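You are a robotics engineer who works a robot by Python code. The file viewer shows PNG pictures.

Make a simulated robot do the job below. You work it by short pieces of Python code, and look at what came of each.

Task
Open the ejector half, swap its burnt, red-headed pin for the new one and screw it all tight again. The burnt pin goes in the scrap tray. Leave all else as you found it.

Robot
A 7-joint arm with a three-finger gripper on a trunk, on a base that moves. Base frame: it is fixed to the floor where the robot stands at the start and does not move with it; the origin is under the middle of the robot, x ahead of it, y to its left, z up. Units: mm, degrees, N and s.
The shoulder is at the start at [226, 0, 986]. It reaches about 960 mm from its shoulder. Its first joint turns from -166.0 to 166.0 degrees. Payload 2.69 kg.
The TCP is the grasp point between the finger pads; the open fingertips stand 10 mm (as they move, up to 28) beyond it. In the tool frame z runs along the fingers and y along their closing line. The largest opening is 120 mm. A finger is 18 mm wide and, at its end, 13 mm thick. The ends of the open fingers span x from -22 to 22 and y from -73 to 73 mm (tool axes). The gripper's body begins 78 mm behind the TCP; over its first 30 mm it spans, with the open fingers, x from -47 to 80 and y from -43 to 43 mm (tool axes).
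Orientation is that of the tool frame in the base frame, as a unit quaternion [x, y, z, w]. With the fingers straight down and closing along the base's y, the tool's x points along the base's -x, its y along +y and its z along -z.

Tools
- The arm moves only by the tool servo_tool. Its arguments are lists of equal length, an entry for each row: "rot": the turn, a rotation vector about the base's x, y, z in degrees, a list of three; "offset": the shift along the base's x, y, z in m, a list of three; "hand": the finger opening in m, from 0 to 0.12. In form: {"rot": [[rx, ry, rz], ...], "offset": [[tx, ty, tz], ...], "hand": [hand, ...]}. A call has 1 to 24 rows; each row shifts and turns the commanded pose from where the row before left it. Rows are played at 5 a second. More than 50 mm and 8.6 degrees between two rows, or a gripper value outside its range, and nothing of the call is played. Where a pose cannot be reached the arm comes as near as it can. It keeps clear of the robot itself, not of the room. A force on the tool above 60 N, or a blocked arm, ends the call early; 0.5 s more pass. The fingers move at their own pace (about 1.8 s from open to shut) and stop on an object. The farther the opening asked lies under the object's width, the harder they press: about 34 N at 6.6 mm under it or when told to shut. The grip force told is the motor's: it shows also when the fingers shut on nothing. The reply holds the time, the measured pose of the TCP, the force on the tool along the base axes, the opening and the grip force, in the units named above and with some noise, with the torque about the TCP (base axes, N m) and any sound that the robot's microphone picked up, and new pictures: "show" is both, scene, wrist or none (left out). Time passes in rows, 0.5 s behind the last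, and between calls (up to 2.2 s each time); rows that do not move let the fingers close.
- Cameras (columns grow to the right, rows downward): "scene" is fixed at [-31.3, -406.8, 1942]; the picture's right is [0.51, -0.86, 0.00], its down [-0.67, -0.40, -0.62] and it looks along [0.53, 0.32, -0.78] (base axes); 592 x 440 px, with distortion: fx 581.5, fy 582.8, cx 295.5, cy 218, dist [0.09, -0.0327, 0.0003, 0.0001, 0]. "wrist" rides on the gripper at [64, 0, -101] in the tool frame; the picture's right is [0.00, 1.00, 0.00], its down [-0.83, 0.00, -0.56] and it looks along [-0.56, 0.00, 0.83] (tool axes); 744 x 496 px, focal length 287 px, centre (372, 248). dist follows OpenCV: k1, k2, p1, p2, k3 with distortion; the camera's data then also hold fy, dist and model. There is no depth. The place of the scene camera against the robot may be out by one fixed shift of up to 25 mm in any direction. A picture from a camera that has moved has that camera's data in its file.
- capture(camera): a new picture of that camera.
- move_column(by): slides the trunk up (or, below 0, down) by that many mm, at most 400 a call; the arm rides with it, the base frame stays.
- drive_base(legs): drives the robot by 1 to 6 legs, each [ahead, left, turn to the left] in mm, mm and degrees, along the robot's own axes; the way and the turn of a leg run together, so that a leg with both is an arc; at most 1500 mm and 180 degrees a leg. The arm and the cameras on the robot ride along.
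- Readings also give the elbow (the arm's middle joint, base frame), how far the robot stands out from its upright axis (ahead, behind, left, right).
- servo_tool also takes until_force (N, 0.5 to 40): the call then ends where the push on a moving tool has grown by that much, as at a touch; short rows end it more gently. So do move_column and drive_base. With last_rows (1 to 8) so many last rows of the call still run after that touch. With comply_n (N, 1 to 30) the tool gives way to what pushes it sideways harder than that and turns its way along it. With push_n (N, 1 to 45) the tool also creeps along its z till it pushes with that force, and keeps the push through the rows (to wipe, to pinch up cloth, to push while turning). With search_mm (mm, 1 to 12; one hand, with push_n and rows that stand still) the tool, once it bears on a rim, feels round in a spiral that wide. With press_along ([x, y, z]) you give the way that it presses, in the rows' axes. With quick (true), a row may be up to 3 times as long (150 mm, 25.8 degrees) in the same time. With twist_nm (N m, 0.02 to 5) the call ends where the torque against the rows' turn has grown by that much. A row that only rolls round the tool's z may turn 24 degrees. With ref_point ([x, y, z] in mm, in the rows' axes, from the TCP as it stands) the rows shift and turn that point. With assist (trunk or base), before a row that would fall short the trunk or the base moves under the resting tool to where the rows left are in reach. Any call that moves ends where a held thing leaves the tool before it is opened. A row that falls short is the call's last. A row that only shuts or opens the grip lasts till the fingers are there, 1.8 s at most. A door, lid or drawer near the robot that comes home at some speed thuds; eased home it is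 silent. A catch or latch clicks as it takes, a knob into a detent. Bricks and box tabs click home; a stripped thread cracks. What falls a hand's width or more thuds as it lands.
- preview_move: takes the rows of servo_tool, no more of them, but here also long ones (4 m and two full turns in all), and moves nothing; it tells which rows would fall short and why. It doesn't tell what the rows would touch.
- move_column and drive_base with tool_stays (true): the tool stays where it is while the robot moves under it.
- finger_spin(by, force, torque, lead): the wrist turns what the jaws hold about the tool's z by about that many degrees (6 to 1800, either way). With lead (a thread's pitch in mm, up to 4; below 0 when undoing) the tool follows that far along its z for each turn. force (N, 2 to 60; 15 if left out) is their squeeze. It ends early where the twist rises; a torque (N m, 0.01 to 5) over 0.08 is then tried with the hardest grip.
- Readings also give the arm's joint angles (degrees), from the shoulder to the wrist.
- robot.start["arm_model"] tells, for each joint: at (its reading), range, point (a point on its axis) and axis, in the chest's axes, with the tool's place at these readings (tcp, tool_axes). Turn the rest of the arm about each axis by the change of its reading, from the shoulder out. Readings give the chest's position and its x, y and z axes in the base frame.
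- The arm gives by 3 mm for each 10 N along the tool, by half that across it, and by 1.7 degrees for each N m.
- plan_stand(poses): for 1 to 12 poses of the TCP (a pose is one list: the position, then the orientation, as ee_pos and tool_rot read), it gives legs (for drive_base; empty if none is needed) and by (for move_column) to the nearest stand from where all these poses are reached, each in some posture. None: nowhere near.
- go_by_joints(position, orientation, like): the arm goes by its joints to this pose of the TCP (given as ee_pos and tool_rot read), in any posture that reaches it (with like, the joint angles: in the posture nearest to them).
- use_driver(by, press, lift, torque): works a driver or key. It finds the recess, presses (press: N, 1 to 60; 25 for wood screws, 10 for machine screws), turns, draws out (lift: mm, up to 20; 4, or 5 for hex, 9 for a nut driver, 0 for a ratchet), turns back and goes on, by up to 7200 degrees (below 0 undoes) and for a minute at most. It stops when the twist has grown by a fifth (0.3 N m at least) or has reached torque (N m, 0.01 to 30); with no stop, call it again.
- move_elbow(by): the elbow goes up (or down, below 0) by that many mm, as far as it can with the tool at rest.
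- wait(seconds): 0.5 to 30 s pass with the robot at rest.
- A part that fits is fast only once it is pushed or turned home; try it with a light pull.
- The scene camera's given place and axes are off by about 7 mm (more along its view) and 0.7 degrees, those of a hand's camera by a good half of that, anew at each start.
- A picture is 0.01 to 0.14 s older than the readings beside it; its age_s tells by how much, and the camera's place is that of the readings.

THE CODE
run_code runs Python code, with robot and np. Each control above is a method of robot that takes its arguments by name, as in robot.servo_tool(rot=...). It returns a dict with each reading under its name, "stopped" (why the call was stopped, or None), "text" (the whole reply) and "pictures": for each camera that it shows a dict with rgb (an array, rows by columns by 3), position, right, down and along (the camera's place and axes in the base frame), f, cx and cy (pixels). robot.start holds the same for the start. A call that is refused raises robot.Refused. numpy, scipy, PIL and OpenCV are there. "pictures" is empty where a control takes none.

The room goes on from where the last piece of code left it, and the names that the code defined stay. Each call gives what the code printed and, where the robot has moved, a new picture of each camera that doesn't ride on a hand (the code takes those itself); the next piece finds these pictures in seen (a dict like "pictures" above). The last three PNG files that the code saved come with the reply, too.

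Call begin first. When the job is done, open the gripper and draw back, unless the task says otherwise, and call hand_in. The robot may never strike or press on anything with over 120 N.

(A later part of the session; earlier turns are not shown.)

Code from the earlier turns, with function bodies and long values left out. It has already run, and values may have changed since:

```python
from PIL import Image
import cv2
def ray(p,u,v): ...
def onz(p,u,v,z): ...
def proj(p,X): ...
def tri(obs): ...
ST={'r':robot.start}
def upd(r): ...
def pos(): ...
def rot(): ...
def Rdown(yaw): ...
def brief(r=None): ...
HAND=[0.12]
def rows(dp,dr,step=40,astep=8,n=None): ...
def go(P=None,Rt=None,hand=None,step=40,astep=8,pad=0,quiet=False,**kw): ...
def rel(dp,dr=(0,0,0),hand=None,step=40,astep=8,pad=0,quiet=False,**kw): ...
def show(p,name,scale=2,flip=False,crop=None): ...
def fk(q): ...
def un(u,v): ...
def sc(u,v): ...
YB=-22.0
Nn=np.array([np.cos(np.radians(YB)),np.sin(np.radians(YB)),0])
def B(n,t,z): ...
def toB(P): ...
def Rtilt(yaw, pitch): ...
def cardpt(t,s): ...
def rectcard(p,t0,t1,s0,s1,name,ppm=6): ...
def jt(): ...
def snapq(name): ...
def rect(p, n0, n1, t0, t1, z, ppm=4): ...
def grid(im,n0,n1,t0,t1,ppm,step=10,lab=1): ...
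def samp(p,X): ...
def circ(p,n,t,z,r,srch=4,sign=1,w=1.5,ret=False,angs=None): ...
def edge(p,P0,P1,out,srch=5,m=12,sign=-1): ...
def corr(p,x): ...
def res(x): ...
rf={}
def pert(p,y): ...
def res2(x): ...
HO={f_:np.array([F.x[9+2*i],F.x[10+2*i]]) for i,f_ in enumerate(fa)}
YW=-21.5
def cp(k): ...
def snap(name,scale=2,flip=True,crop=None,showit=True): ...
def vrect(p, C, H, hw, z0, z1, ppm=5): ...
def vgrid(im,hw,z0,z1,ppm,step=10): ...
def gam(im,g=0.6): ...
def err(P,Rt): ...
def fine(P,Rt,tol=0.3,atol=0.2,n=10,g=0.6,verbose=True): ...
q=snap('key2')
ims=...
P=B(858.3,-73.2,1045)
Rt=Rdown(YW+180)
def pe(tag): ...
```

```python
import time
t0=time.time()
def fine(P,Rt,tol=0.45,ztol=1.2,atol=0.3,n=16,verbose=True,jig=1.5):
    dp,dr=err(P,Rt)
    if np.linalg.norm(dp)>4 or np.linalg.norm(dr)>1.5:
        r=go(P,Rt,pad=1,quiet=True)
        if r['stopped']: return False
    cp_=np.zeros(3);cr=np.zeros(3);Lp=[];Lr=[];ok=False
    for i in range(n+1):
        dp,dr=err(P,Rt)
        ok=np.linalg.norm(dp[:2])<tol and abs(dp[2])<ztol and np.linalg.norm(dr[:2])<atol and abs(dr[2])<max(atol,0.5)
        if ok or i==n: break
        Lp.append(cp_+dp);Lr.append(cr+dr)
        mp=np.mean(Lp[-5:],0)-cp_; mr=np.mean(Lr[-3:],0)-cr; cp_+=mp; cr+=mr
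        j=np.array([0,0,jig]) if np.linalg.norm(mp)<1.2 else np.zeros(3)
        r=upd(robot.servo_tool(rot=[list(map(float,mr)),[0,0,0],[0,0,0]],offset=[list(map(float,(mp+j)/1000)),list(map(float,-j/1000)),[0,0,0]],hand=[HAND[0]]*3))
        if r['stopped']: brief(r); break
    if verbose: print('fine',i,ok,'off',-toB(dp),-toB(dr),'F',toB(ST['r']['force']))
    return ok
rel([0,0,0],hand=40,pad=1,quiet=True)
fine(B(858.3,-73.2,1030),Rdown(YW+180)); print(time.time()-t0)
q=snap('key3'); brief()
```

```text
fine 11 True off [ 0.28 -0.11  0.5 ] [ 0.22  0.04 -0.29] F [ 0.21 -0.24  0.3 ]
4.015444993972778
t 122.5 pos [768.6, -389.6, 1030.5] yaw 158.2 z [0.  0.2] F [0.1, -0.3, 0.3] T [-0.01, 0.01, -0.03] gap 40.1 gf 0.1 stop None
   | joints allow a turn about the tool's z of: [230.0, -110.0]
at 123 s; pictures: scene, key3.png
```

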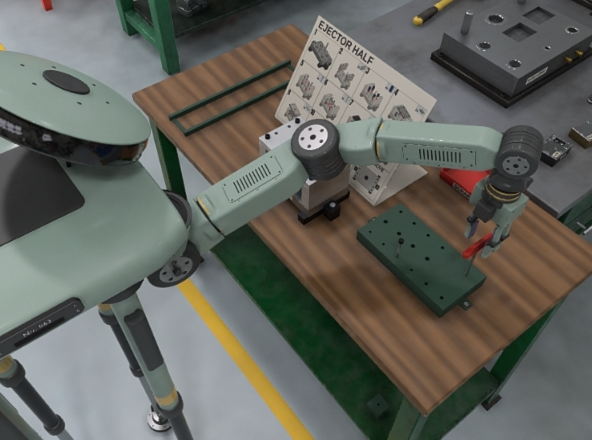

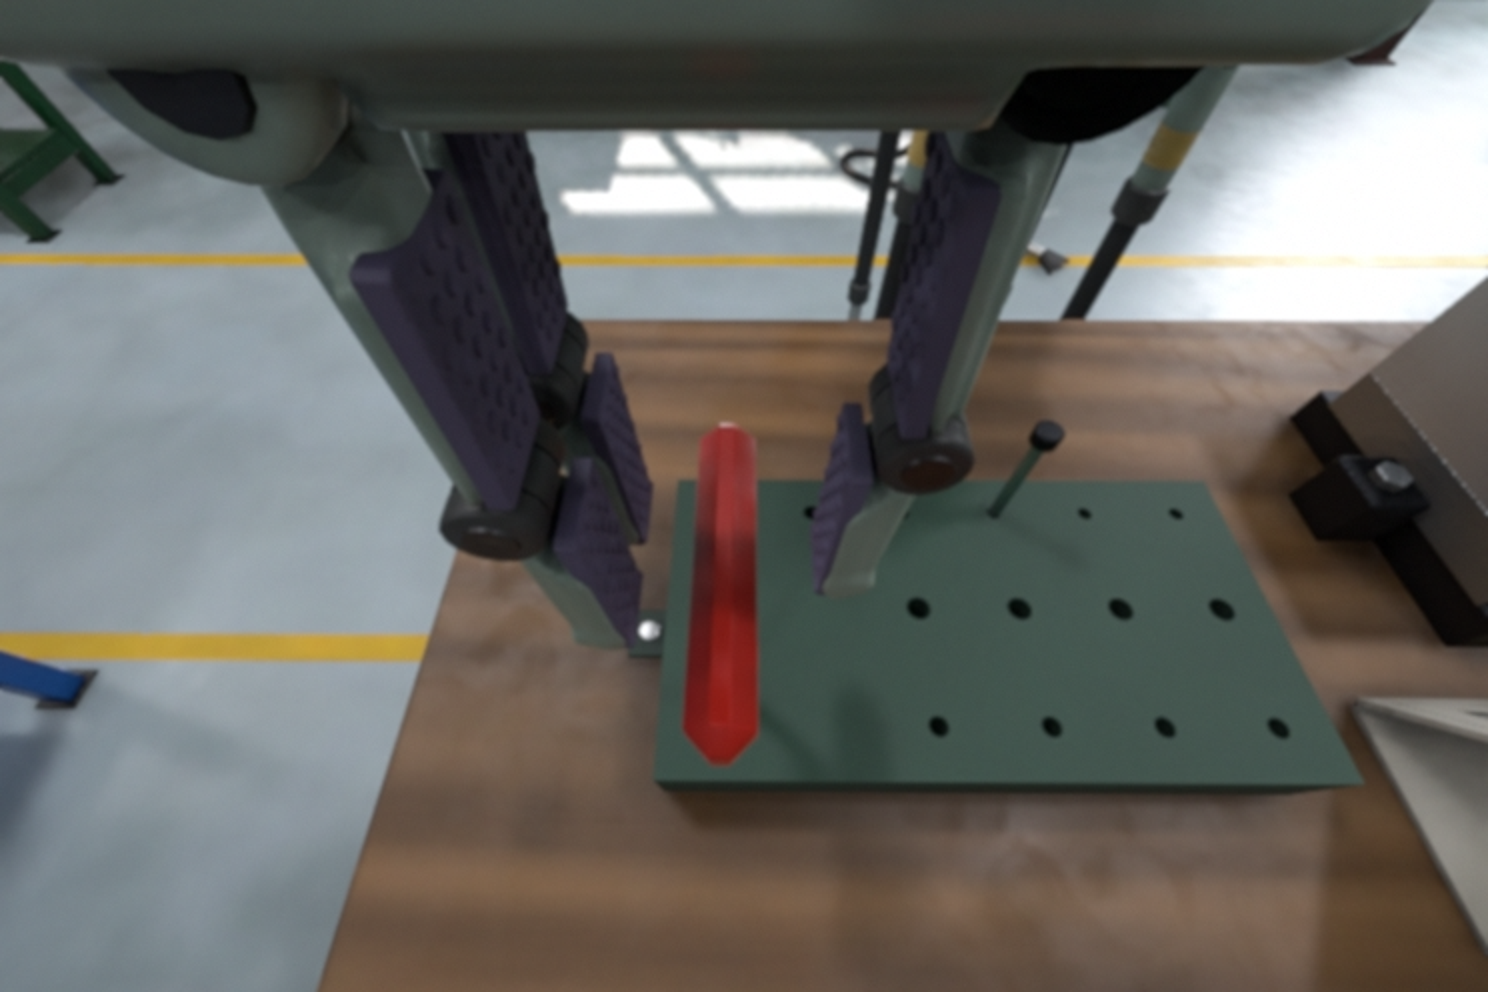

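```python
def toolcam(q):
    Ri=q['trot'].inv(); c=dict(q)
    c['position']=Ri.apply(q['position']-q['tcp'])
    for a in('right','down','along'): c[a]=Ri.apply(q[a])
    return c
TC=toolcam(q); print(TC['position'],TC['right'],TC['down'],TC['along'])
def onplane(p,u,v,ax,val):
    o,d=ray(p,u,v); return o+d*(val-o[ax])/d[ax]
print('gap40',onplane(TC,*un(819,595),0,9),onplane(TC,*un(813,515),0,-9),onplane(TC,*un(851,405),0,-9),onplane(TC,*un(873,588),0,9), onplane(TC,*un(634,648),0,22),onplane(TC,*un(653,486),0,-22))
print('gap120',onplane(TC,*un(1020,559),0,9),onplane(TC,*un(999,490),0,-9), onplane(TC,*un(414,613),0,22),onplane(TC,*un(474,441),0,-22))
rel([0,0,40],quiet=True)
ims=[]
for g in (20,12,0):
    rel([0,0,0],hand=g,pad=3,quiet=True); q=snap('g%d'%g,showit=False); print(ST['r']['finger_gap'])
    ims.append(cv2.resize(gam(q['rgb'][::-1,::-1][150:350,310:430]),None,fx=4,fy=4,interpolation=cv2.INTER_CUBIC))
Image.fromarray(np.hstack(ims)).save('all.png')
```

```text
[ 63.96  -4.97 -99.71] [ 0.01  1.   -0.01] [-0.83  0.01 -0.55] [-0.55  0.01  0.83]
gap40 [  9.   -21.46  26.05] [ -9.   -20.45  19.52] [ -9.   -23.76 -19.66] [  9.   -33.35  21.89] [22.  20.6 26.2] [-22.    20.65  26.48]
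gap120 [  9.   -60.9    7.01] [ -9.   -61.24   8.26] [22.   60.46  6.43] [-22.    61.06   7.73]
20.2
11.6
0.0
at 127 s; pictures: scene, all.png
```

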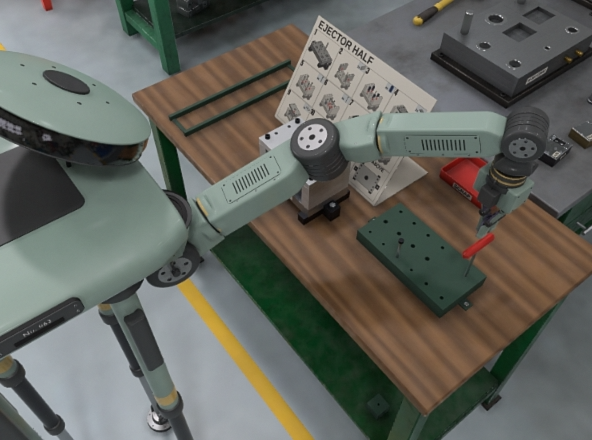

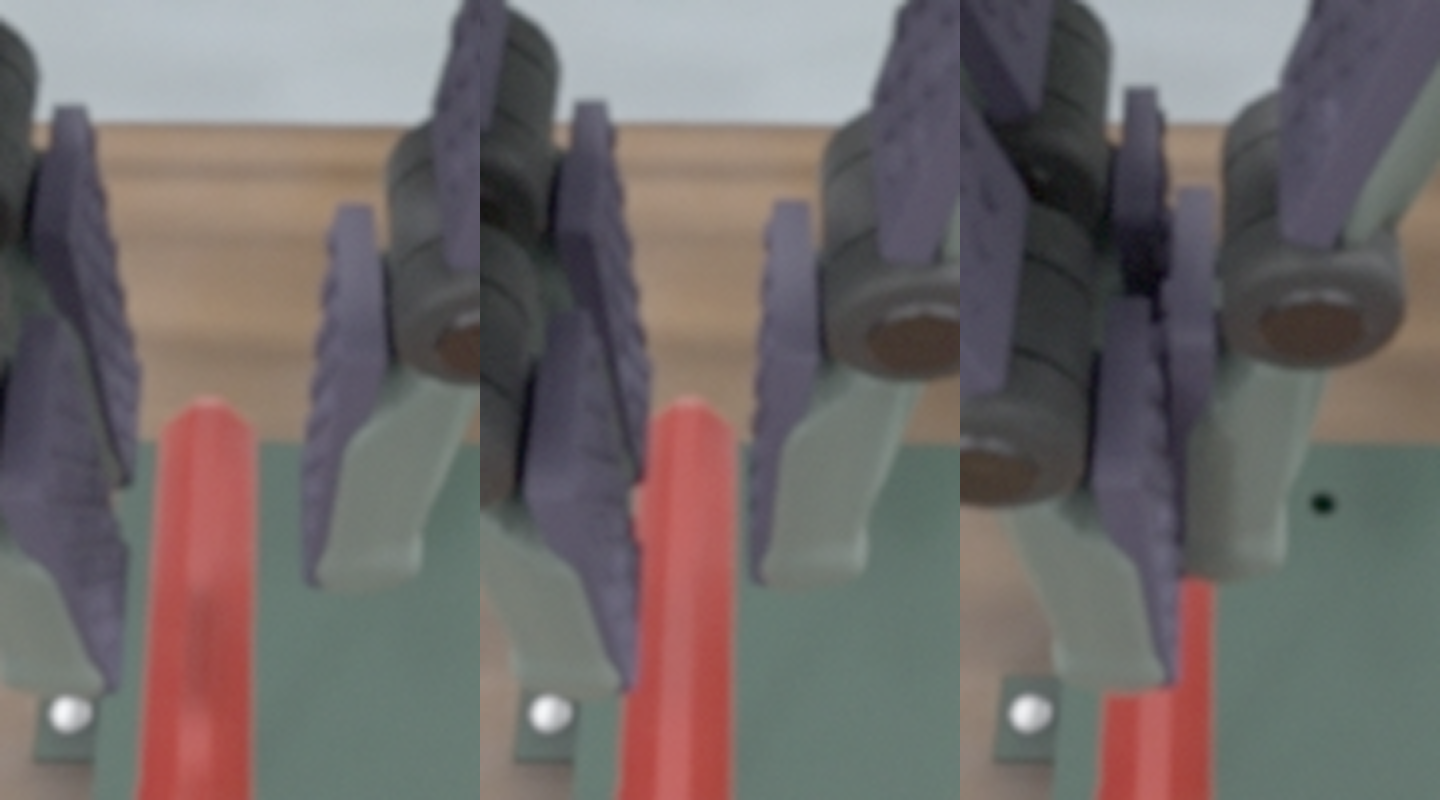

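```python
def Fm(n=3):
    r=rel([0,0,0],pad=n,quiet=True)
    return np.array(r.get('mean force',r['force']),float)
def touch(d,f=3,step=2,**kw):
    r=rel(d,step=step,until_force=f,quiet=True,**kw) ; return r
go(B(846,35,1070),Rdown(YW+180),quiet=True)
go(B(846,35,935),Rdown(YW+180),pad=1,quiet=True); jt()
r=touch([0,0,-30],3); F1=Fm(); print(toB(pos()),F1)
rel([0,0,-1.2],pad=1,quiet=True);F1=Fm(); print(toB(pos()),F1)
rel([0,0,20],quiet=True)
go(B(846,35,1070),Rdown(YW+180),quiet=True)
go(B(750,310,1060),Rdown(YW+180),quiet=True)
go(B(750,310,1035),Rdown(YW+180),pad=1,quiet=True)
r=touch([0,0,-25],3); F1=Fm(); print(toB(pos()),F1)
rel([0,0,-1.2],pad=1,quiet=True);F1=Fm(); print(toB(pos()),F1)
q=snap('t1')
rel([0,0,40],quiet=True)
```

```text
q [-17.5, 104.4, 86.4, 82.8, 76.4, 95.3, -67.4] elbowB [ 670.84  348.91 1126.  ] tcpB [845.54  34.78 932.9 ]
t 132.8 pos [796.8, -283.6, 911.9] yaw 158.7 z [ 0.2 -0. ] F [0.8, -0.3, 0.7] T [0.01, 0.02, -0.01] gap 0.0 gf 25.5 stop stopped in row 14: the force on the tool changed by as much as was asked; the commanded pose now lies on the row's line, as far along as the tool got
   | joints allow a turn about the tool's z of: [240.0, -110.0]
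   | stopped in row 14: the force on the tool changed by as much as was asked; the commanded pose now lies on the row's line, as far along as the tool got
[845.11  35.57 912.  ] [0.23 0.08 1.25]
[844.82  35.24 911.9 ] [-0.04 -0.33  2.2 ]
t 142.6 pos [811.9, 7.1, 1017.0] yaw 158.3 z [-0.1  0.1] F [-0.3, 1.1, 1.0] T [-0.01, -0.05, -0.02] gap 0.0 gf 26.3 stop stopped in row 12: the force on the tool changed by as much as was asked; the commanded pose now lies on the row's line, as far along as the tool got
   | joints allow a turn about the tool's z of: [230.0, -90.0]
   | stopped in row 12: the force on the tool changed by as much as was asked; the commanded pose now lies on the row's line, as far along as the tool got
[ 750.16  310.63 1017.1 ] [0.05 0.1  0.06]
[ 750.16  310.63 1017.  ] [ 0.27 -0.3   2.27]
at 146 s; pictures: scene, t1.png
```

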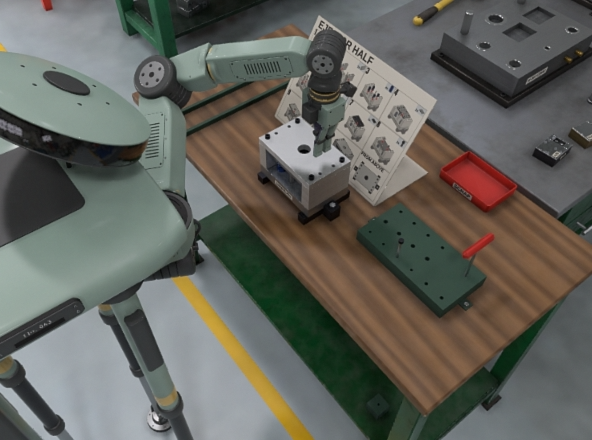

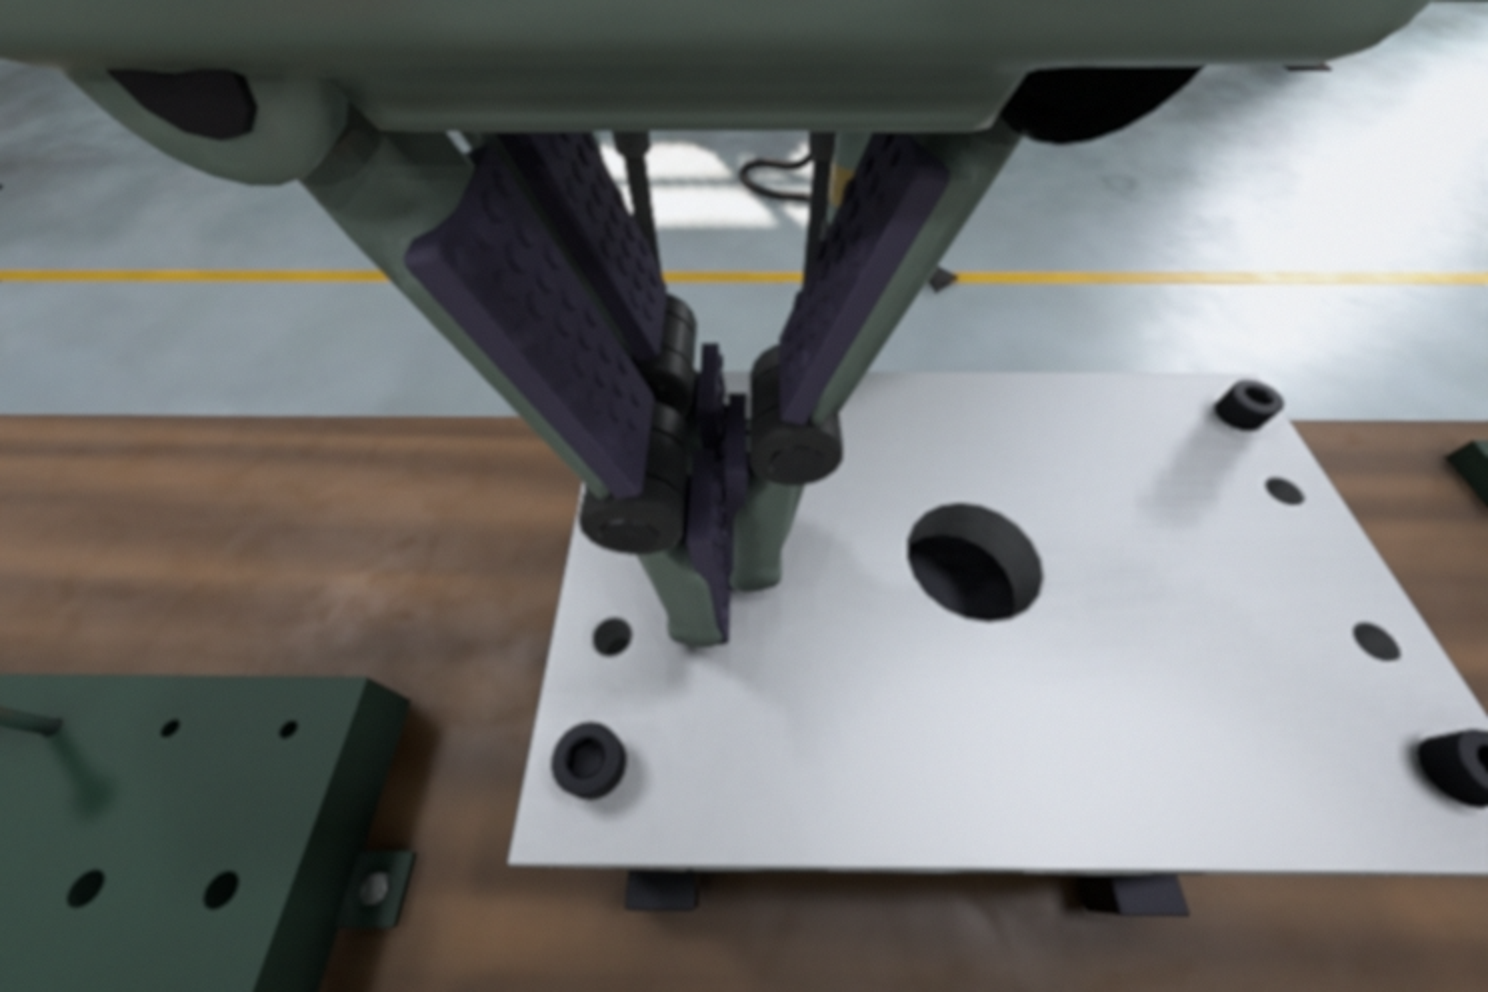

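```python
go(B(750,300,1080),Rdown(YW+180),quiet=True)
go(B(858.3,-73.2,1060),Rdown(YW+180),hand=36,quiet=True)
fine(B(858.3,-73.2,1040),Rdown(YW+180),tol=1)
fine(B(858.3,-73.2,1000),Rdown(YW+180),tol=0.4,atol=0.2,n=25)
F0=Fm(); print(F0)
q=snap('key4')
r=rel([0,0,0],hand=19,pad=2); 
r=rel([0,0,0],hand=0,pad=2); print(Fm()); print(toB(pos()))
q=snap('key5')
```

```text
fine 1 True off [ 0.24  0.52 -0.3 ] [ 0.22  0.04 -0.18] F [-0.28  0.43  0.2 ]
fine 4 True off [ 0.3   0.11 -0.6 ] [0.09 0.13 0.05] F [-0.35  0.07  0.4 ]
[0.34 0.12 0.05]
t 155.9 pos [768.6, -389.6, 999.5] yaw 158.5 z [-0.1  0.1] F [0.3, -0.1, 0.5] T [0.0, -0.01, 0.03] gap 18.7 gf 0.0 stop None
   | mean force: [-0.37, -0.14, -0.01]
   | joints allow a turn about the tool's z of: [230.0, -110.0]
t 157.3 pos [768.6, -389.6, 999.4] yaw 158.5 z [-0.1  0.1] F [-0.1, -0.1, -0.1] T [0.03, 0.01, 0.0] gap 15.7 gf 33.8 stop None
   | mean force: [-0.03, 0.13, 0.02]
   | joints allow a turn about the tool's z of: [230.0, -110.0]
[0.21 0.04 0.  ]
[858.58 -73.31 999.4 ]
at 158 s; pictures: scene, key4.png, key5.png
```

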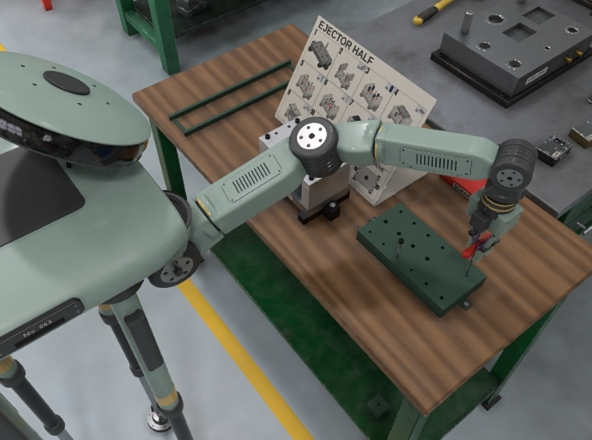

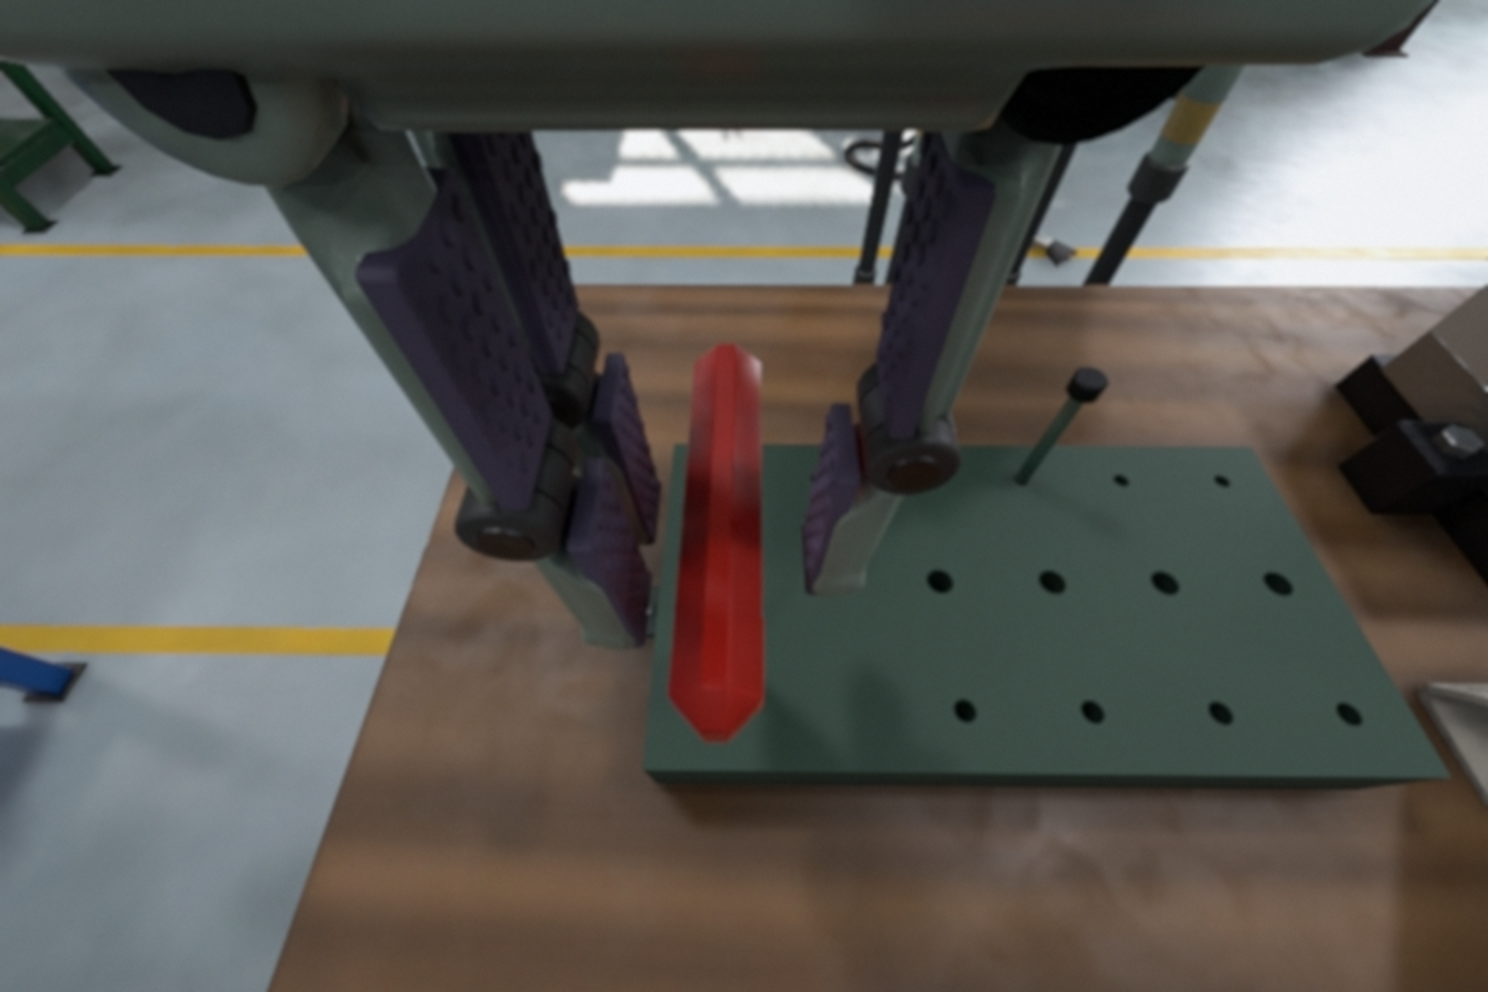

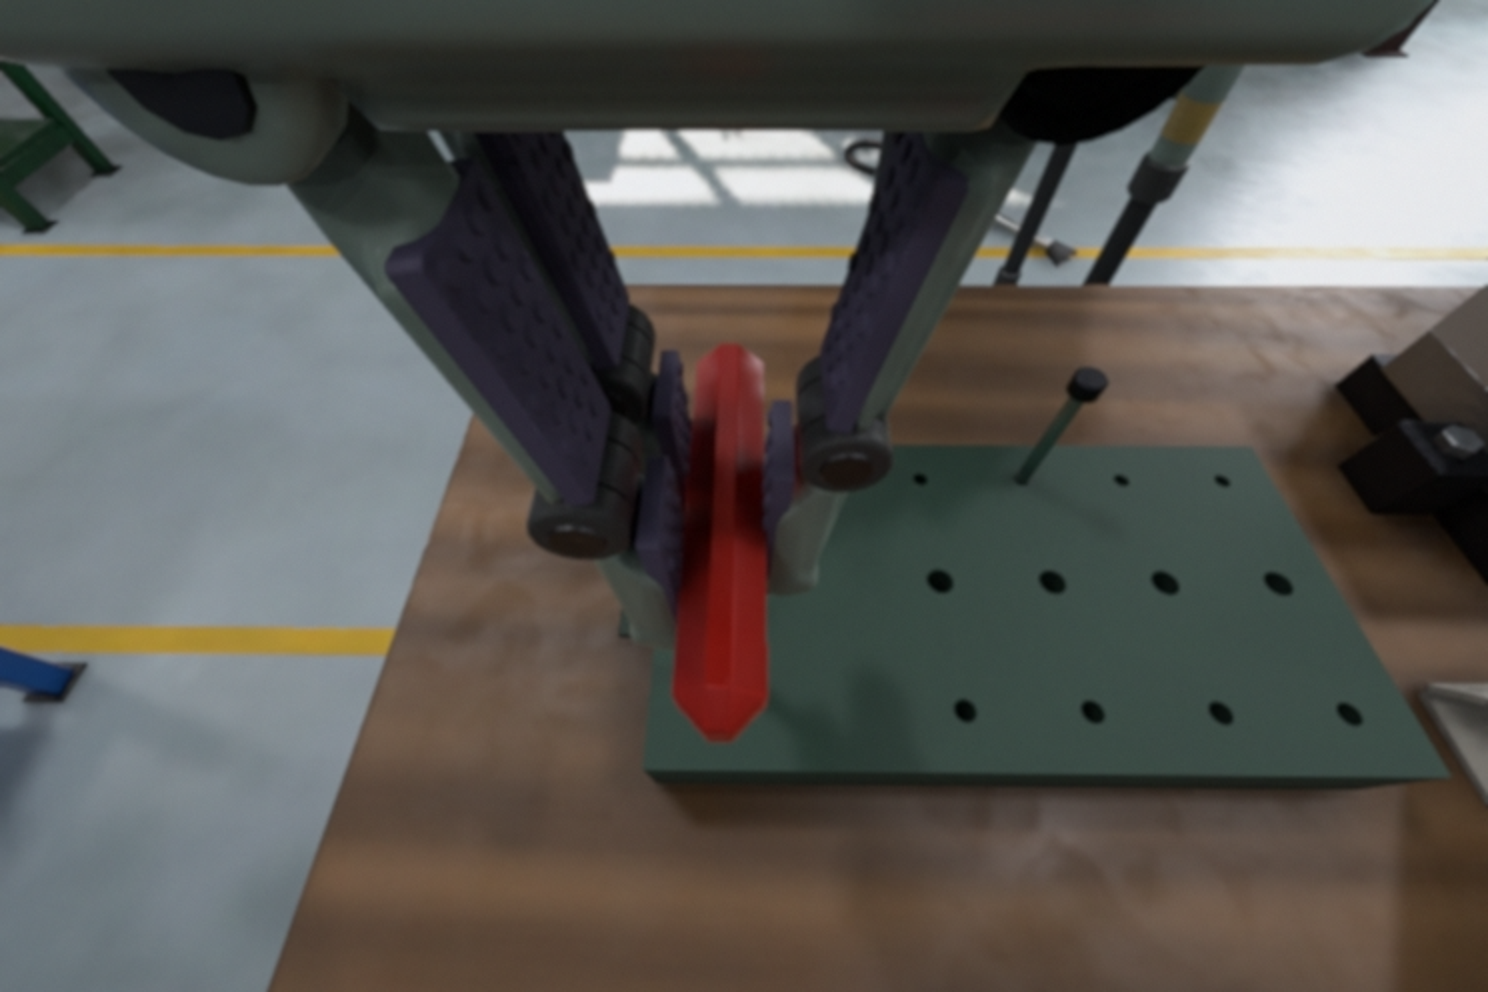

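```python
KEYP=pos().copy(); KEYR=rot()
r=rel([0,0,45],step=4,until_force=10,pad=1); print(Fm())
go(B(858,-42,1045),Rdown(YW+180),pad=1,quiet=True)
q=snap('key6')
c=circ(q,858.3,-72.6,888.6,3.3,srch=3); print('key hole',c)
for h in ('b3','m3','b2'): print(h,circ(q,*HO[h],888.6,rf[h][2],srch=2),HO[h])
r=touch([0,0,-40],3); F1=Fm(); print(toB(pos()),F1,ST['r']['ft_torque'])
```

```text
t 161.0 pos [767.7, -389.2, 1044.6] yaw 158.5 z [-0.1  0.1] F [-0.1, -0.4, -0.3] T [-0.02, 0.03, -0.01] gap 15.7 gf 33.8 stop None
   | joints allow a turn about the tool's z of: [230.0, -110.0]
[ 0.01  0.18 -0.46]
key hole [857.84 -73.55   2.85   0.78]
b3 [871.95   8.98   3.49   0.94] [871.94   9.02]
m3 [821.97   8.61   4.49   0.72] [822.2    8.65]
b2 [871.51  53.9    3.44   0.83] [871.6   53.82]
t 165.4 pos [778.3, -360.7, 1029.4] yaw 158.5 z [-0.1  0.1] F [0.5, -0.2, 0.8] T [-0.04, -0.01, 0.02] gap 15.7 gf 33.3 stop stopped in row 10: the force on the tool changed by as much as was asked; the commanded pose now lies on the row's line, as far along as the tool got
   | joints allow a turn about the tool's z of: [230.0, -110.0]
   | stopped in row 10: the force on the tool changed by as much as was asked; the commanded pose now lies on the row's line, as far along as the tool got
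[ 856.79  -42.97 1029.4 ] [ 0.18 -0.45 -0.06] [-0.03, -0.04, 0.01]
at 166 s; pictures: scene, key6.png
```

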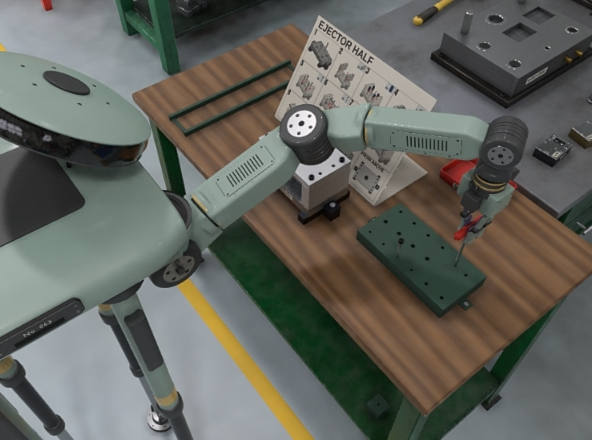

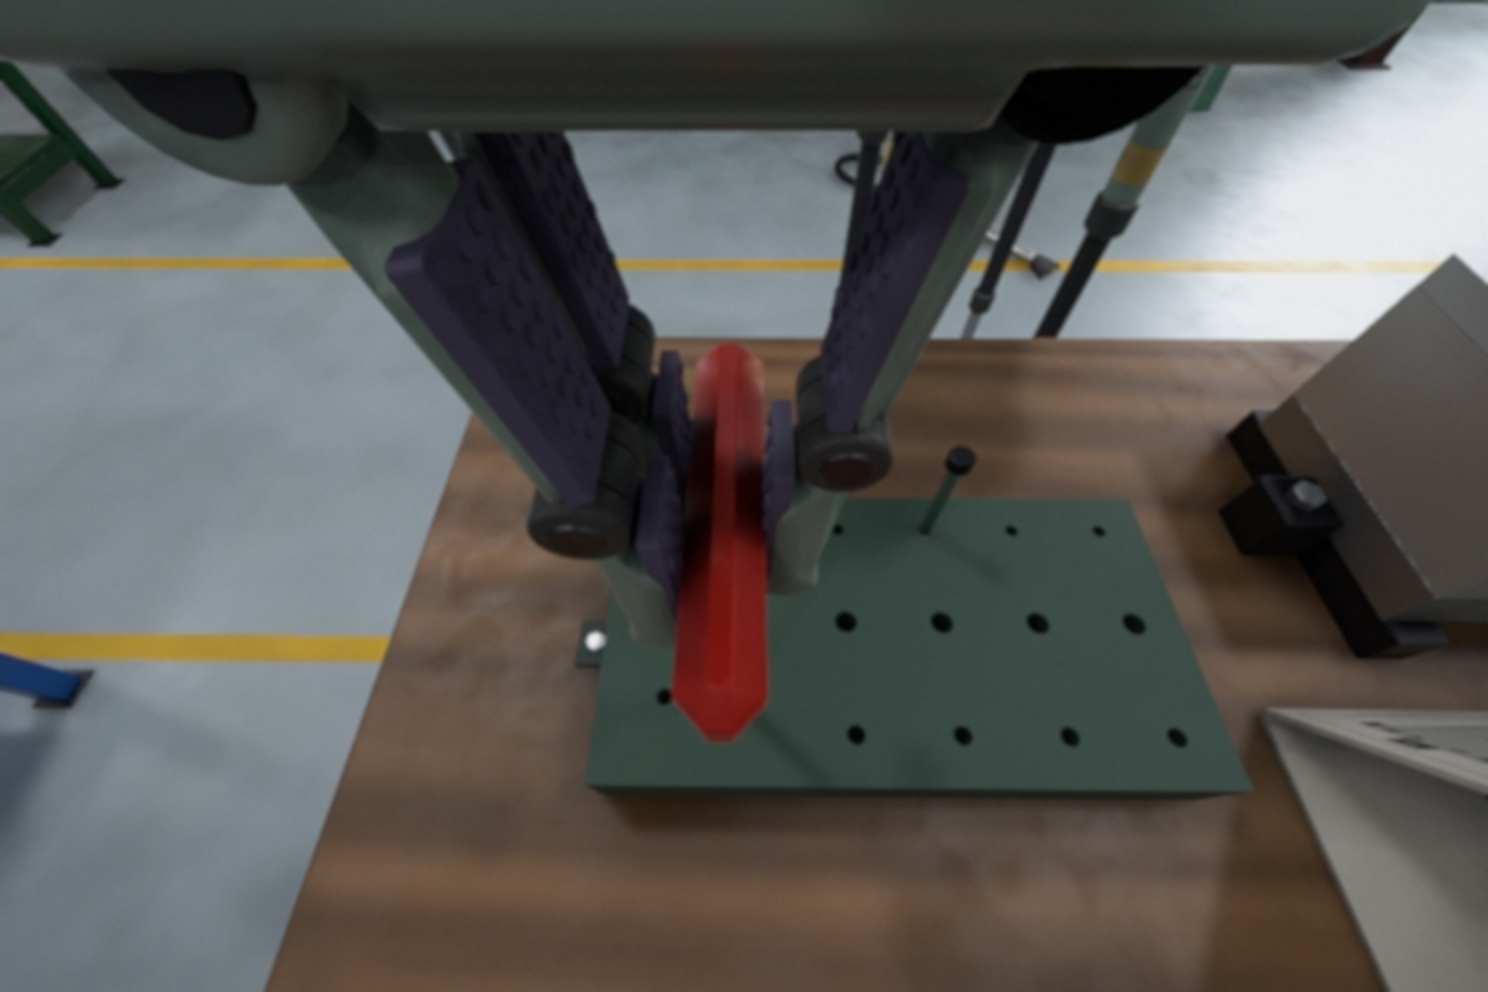

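```python
KL=140.8
MC=HO['c'].copy()
def M(dn,dt):
    a=np.radians(YW-YB); return np.array([MC[0]+dn*np.cos(a)-dt*np.sin(a),MC[1]+dn*np.sin(a)+dt*np.cos(a)])
SC={'FR':M(-46,-84.5),'BR':M(46,-84.5),'FL':M(-46,84.5),'BL':M(46,84.5)}; print(SC)
KH=np.array([857.9,-73.4])
KTIP=KEYR.inv().apply(B(*KH,KEYP[2]-KL)-KEYP); print(KTIP)
def tip(): return pos()+rot().apply(KTIP)
RK=Rdown(YW+180)
rel([0,0,40],quiet=True)
go(B(810,0,1130),RK,quiet=True); jt()
go(B(760,150,1165),RK,quiet=True); jt()
go(B(*SC['FR'],1165),RK,pad=1); jt()
q=snap('s1')
```

```text
{'FR': array([704.18, 285.44]), 'BR': array([796.17, 286.25]), 'FL': array([702.7 , 454.44]), 'BL': array([794.7 , 455.24])}
[ -0.35   0.31 140.8 ]
  q [-8.5, 122.8, 83.1, 64.8, 62.1, 108.6, -63.7] elbowB [ 632.52  289.2  1235.4 ] tcpB [ 811.18    0.51 1130.4 ]
  q [-36.1, 122.1, 65.2, 85.3, 56.9, 113.5, -64.2] elbowB [ 588.72  427.79 1241.7 ] tcpB [ 756.6   150.27 1165.5 ]
t 170.9 pos [760.5, -2.6, 1164.3] yaw 158.4 z [0.  0.1] F [0.0, -0.1, 0.2] T [0.02, 0.0, 0.04] gap 15.7 gf 34.1 stop None
   | joints allow a turn about the tool's z of: [220.0, -120.0]
  q [-60.4, 118.8, 55.0, 98.2, 52.7, 115.5, -56.4] elbowB [ 508.97  530.92 1226.  ] tcpB [ 706.1   282.48 1164.3 ]
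at 171 s; pictures: scene, s1.png
```

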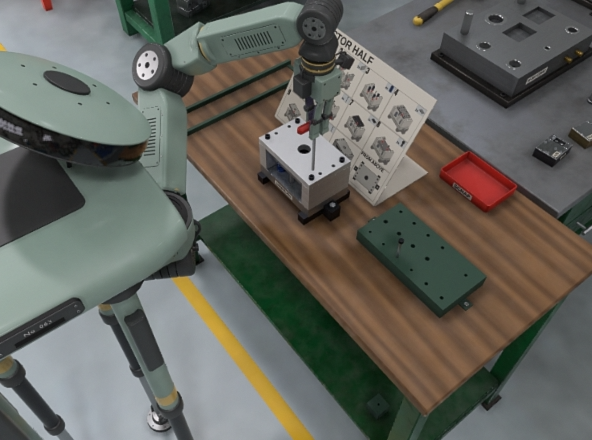

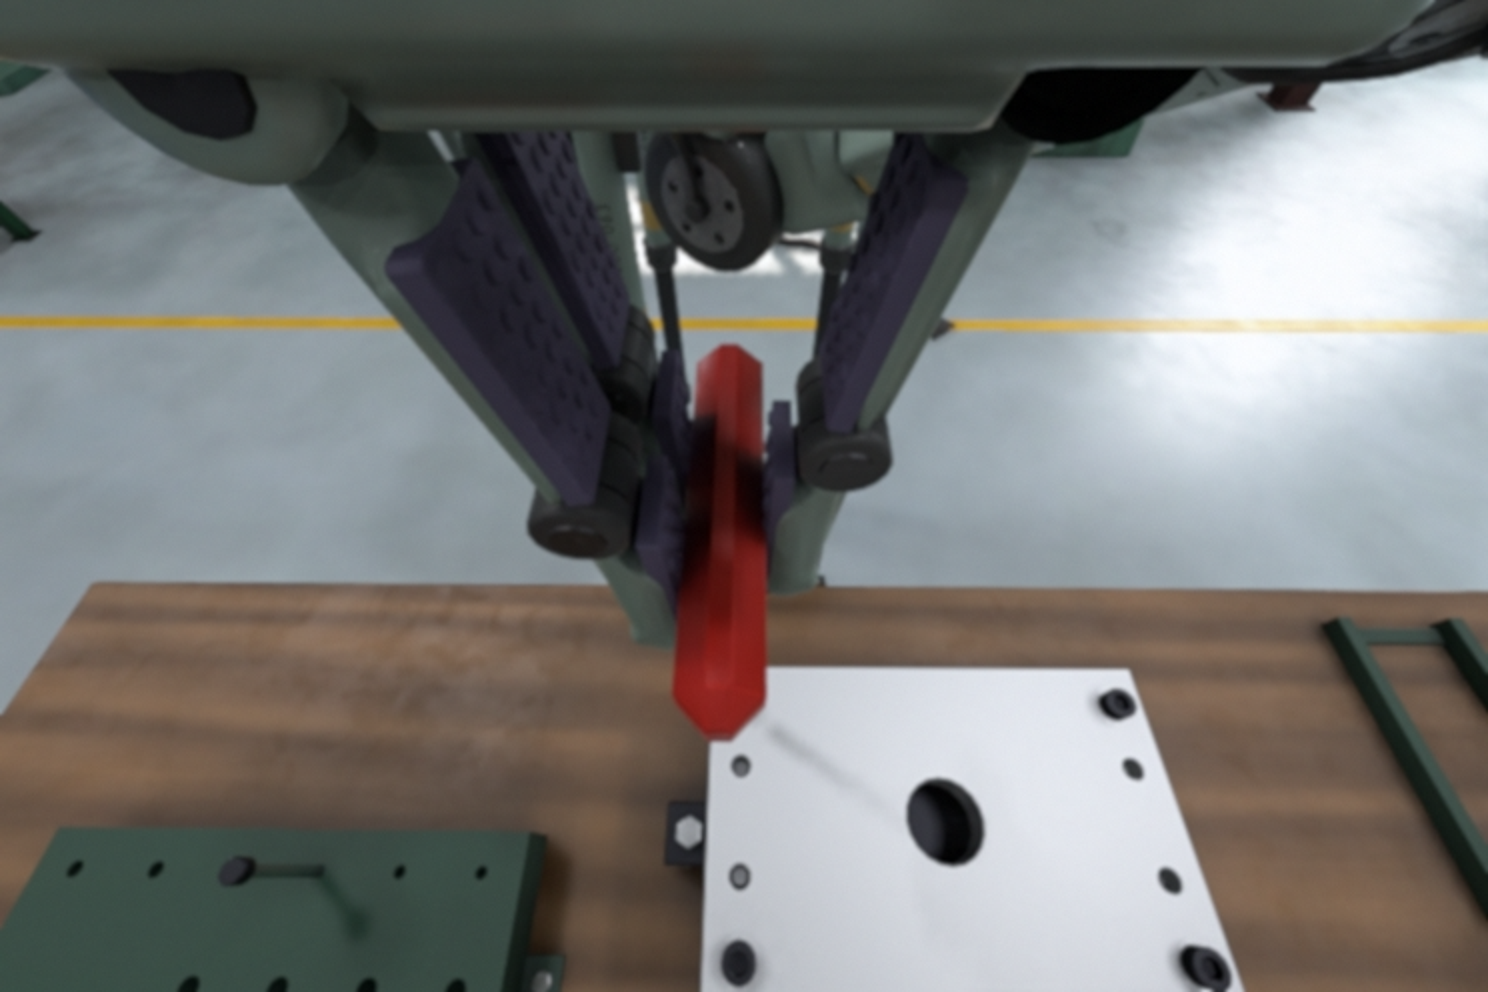

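```python
def mouldoff(q,verbose=True):
    L=[]
    for h,r_ in (('c',15.8),('d1',4.1),('d2',4.1),('d3',4.1),('d4',4.1)):
        uv=proj(q,B(*HO[h],992.9))
        if not(15<uv[0]<729 and 15<uv[1]<400): continue
        c=circ(q,*HO[h],992.9,r_,srch=2.5)
        if c is not None and c[3]>0.75 and abs(c[2]-r_)<0.45: L.append(c[:2]-HO[h])
    if verbose: print('mould offsets',np.round(L,2).tolist())
    return np.median(L,0) if L else np.zeros(2)
def tipto(nt,z,Rt=None,**kw):
    Rt=Rt or RK
    ok=fine(B(*nt,z)-Rt.apply(KTIP),Rt,**kw); print('tip',toB(tip())-np.r_[nt,0]); return ok
go(B(*SC['FR'],1152),RK,pad=1,quiet=True)
r=upd(robot.move_elbow(by=15)); brief(r); jt()
tipto(SC['FR'],1007.5,tol=0.6,atol=0.25); jt()
q=snap('s2',showit=False); mouldoff(q)
```

```text
t 172.4 pos [760.4, 2.3, 1152.3] yaw 158.6 z [-0.2 -0.7] F [-0.3, 0.6, -0.1] T [-0.04, -0.02, 0.01] gap 15.7 gf 33.3 stop None
  q [-63.6, 119.6, 56.5, 100.5, 51.4, 111.9, -54.8] elbowB [ 490.76  539.42 1231.1 ] tcpB [ 704.17  286.98 1152.3 ]
fine 16 False off [-0.45  0.65 -1.  ] [-0.34 -0.07 -0.06] F [-0.17  0.69 -0.5 ]
tip [  -0.28   -0.18 1006.5 ]
  q [-63.5, 119.5, 57.0, 101.0, 51.6, 111.4, -54.9] elbowB [ 490.77  537.81 1230.3 ] tcpB [ 704.08  286.41 1147.3 ]
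mould offsets [[-0.22, 1.27], [-0.23, 1.26], [-0.19, 1.16], [-0.26, 1.25], [-0.09, 1.28]]
at 186 s; pictures: scene
```

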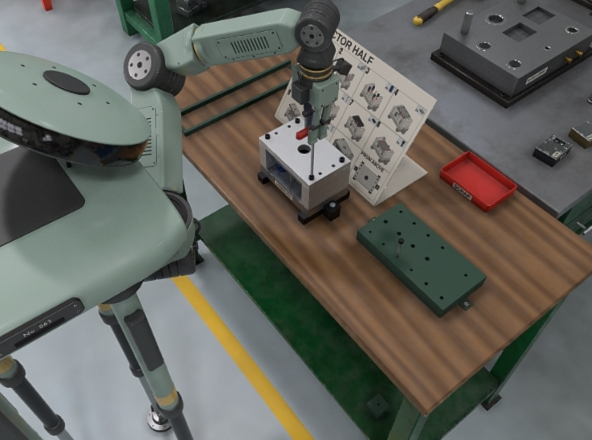

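```python
def aimkey(nt,z,offfn=mouldoff,Rt=None,tol=0.7,n=10):
    Rt=Rt or RK; off=np.zeros(2)
    for i in range(n):
        q=snap('tmp',showit=False); off=offfn(q,verbose=False)
        e=np.r_[nt+off,z]-toB(tip()); dr=(Rt*rot().inv()).as_rotvec(degrees=True)
        if np.linalg.norm(e[:2])<tol and abs(e[2])<1.6 and np.linalg.norm(dr[:2])<0.6: break
        fine(B(*(nt+off),z)-Rt.apply(KTIP),Rt,tol=0.6,atol=0.3,n=4,verbose=False)
    print('aim',i,'err',e,'off',off,'dr',toB(dr)); return e
aimkey(SC['FR'],1007)
r=upd(robot.use_driver(by=-720,press=10,lift=5)); print(r['text']); print(toB(tip()))
q=snap('s3')
```

```text
aim 1 err [ 0.24 -0.56  0.4 ] off [0.3  0.07] dr [-0.04  0.22  0.06]
t: 251.1
ee_pos: [759.6, 6.7, 1142.3]
tool_rot: [0.157, 0.988, -0.002, -0.008]
force: [0.1, 0.3, -1.6]
mean force: [0.09, 0.03, 3.29]
ft_torque: [0.0, -0.02, -0.01]
finger_gap: 15.7
gripper_force: 33.6
joint angles: [-62.9, 117.4, 56.2, 101.6, 52.4, 113.1, 120.6]
elbow: [663.6, 319.8, 1215.5]
trunk travel left (down, up): [-612.0, 1.0]
robot x, y, heading: [199.1, 221.4, -22.2]
stands out: [653.0, 306.0, 333.0, 306.0]
chest position: [317.4, 173.9, 1035.6]
chest axes: [[0.9253, -0.3792, 0.0], [0.3792, 0.9253, -0.0002], [0.0001, 0.0002, 1.0]]
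turned: 0.0
stopped: the bit has found no recess
[ 700.04  290.04 1001.51]
at 251 s; pictures: scene, s3.png
```

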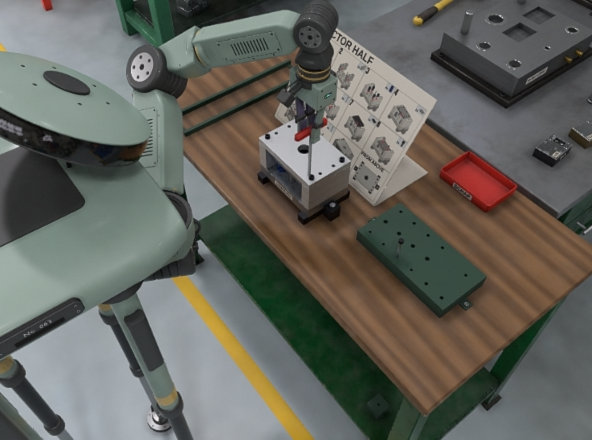

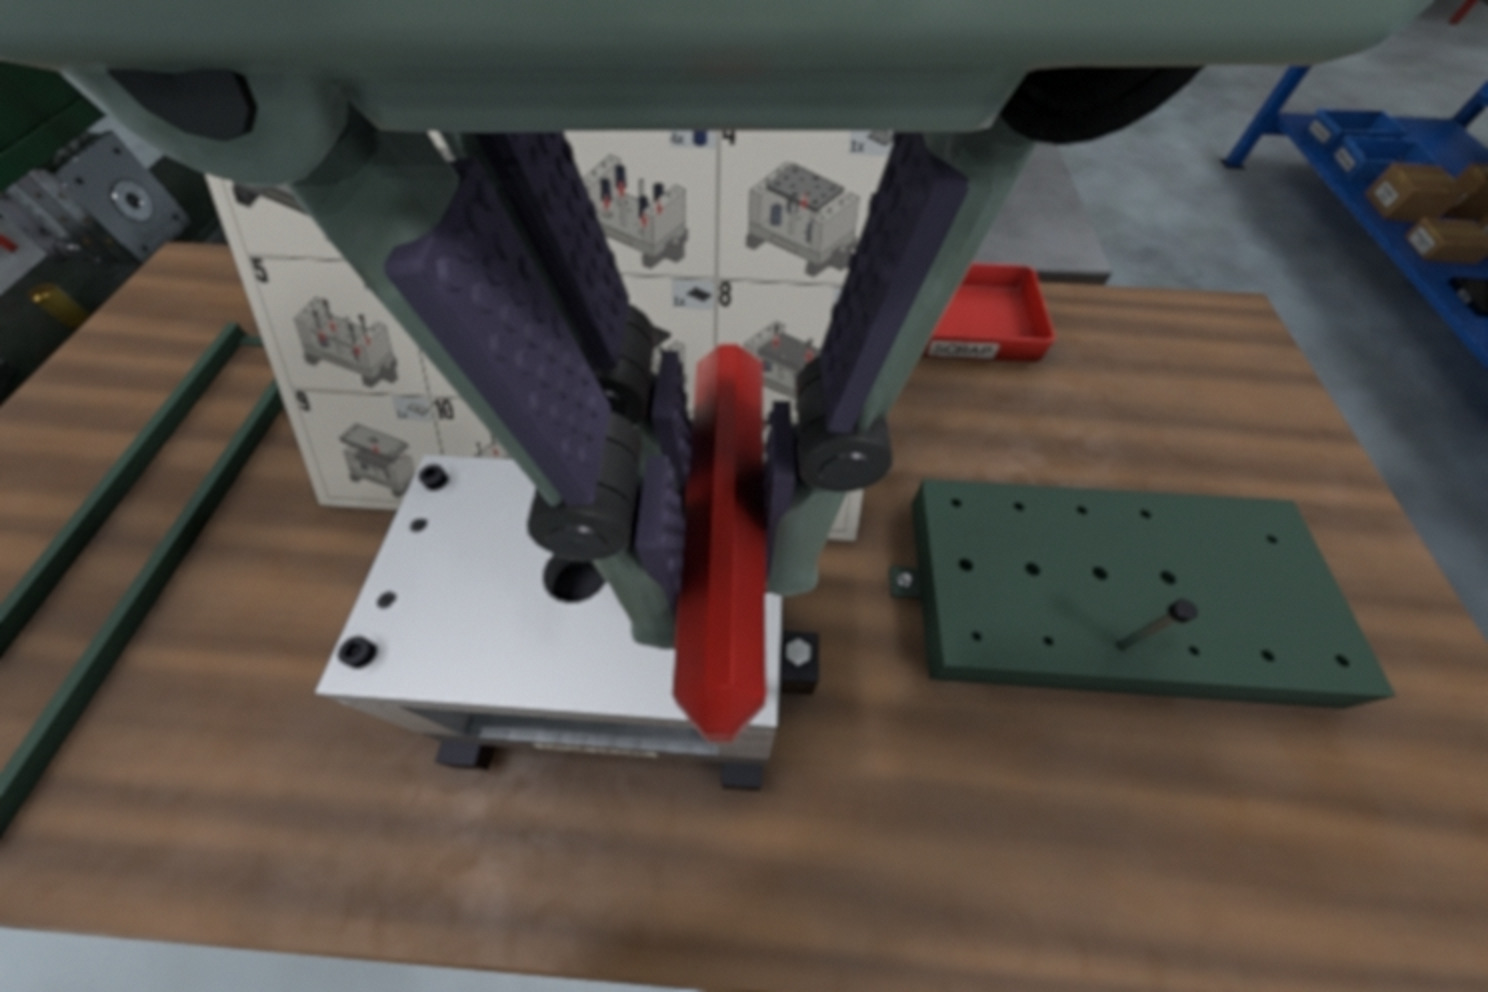

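```python
rel([0,0,10],quiet=True)
SP={}
def scn(name):
    p=dict(robot.capture(camera='scene')['pictures']['scene']); p['tcp']=pos(); p['trot']=rot(); SP[name]=p; return p
ims=[]
for y in (10,90,180,270):
    Rt=Rdown(YW+y); go(B(735,325,1150),Rt,quiet=True); fine(B(735,325,1142),Rt,tol=1,n=4)
    fr=[scn('a')['rgb'].astype(float) for i in range(4)]; p=scn(y); p['avg']=np.mean(fr,0)
    print(toB(tip()),proj(p,tip()),proj(p,pos()))
    ims.append(cv2.resize(p['avg'].astype(np.uint8)[110:190,295:335],None,fx=9,fy=9,interpolation=cv2.INTER_CUBIC))
Image.fromarray(np.hstack(ims)).save('all.png')
```

```text
fine 0 True off [-0.04 -0.23  0.7 ] [-0.11 -0.03  0.14] F [ 0.07 -0.19 -0.1 ]
[ 735.32  324.87 1001.9 ] [319.85 150.04] [322.02 101.54]
fine 4 False off [-0.27 -0.21 -0.1 ] [ 0.32  0.06 -0.01] F [-0.15 -0.17  0.5 ]
[ 734.27  325.92 1001.1 ] [319.18 150.23] [321.92 101.88]
fine 3 True off [ 0.24 -0.66  0.5 ] [-0.16  0.2  -0.18] F [ 0.   0.  -0.3]
[ 734.39  323.64 1001.7 ] [319.86 150.59] [322.25 101.67]
fine 2 True off [-0.42  0.7  -0.8 ] [-0.1   0.06  0.15] F [-0.24 -0.21 -0.3 ]
[ 734.74  325.11 1000.4 ] [319.55 150.57] [321.58 101.94]
at 269 s; pictures: scene, all.png
```

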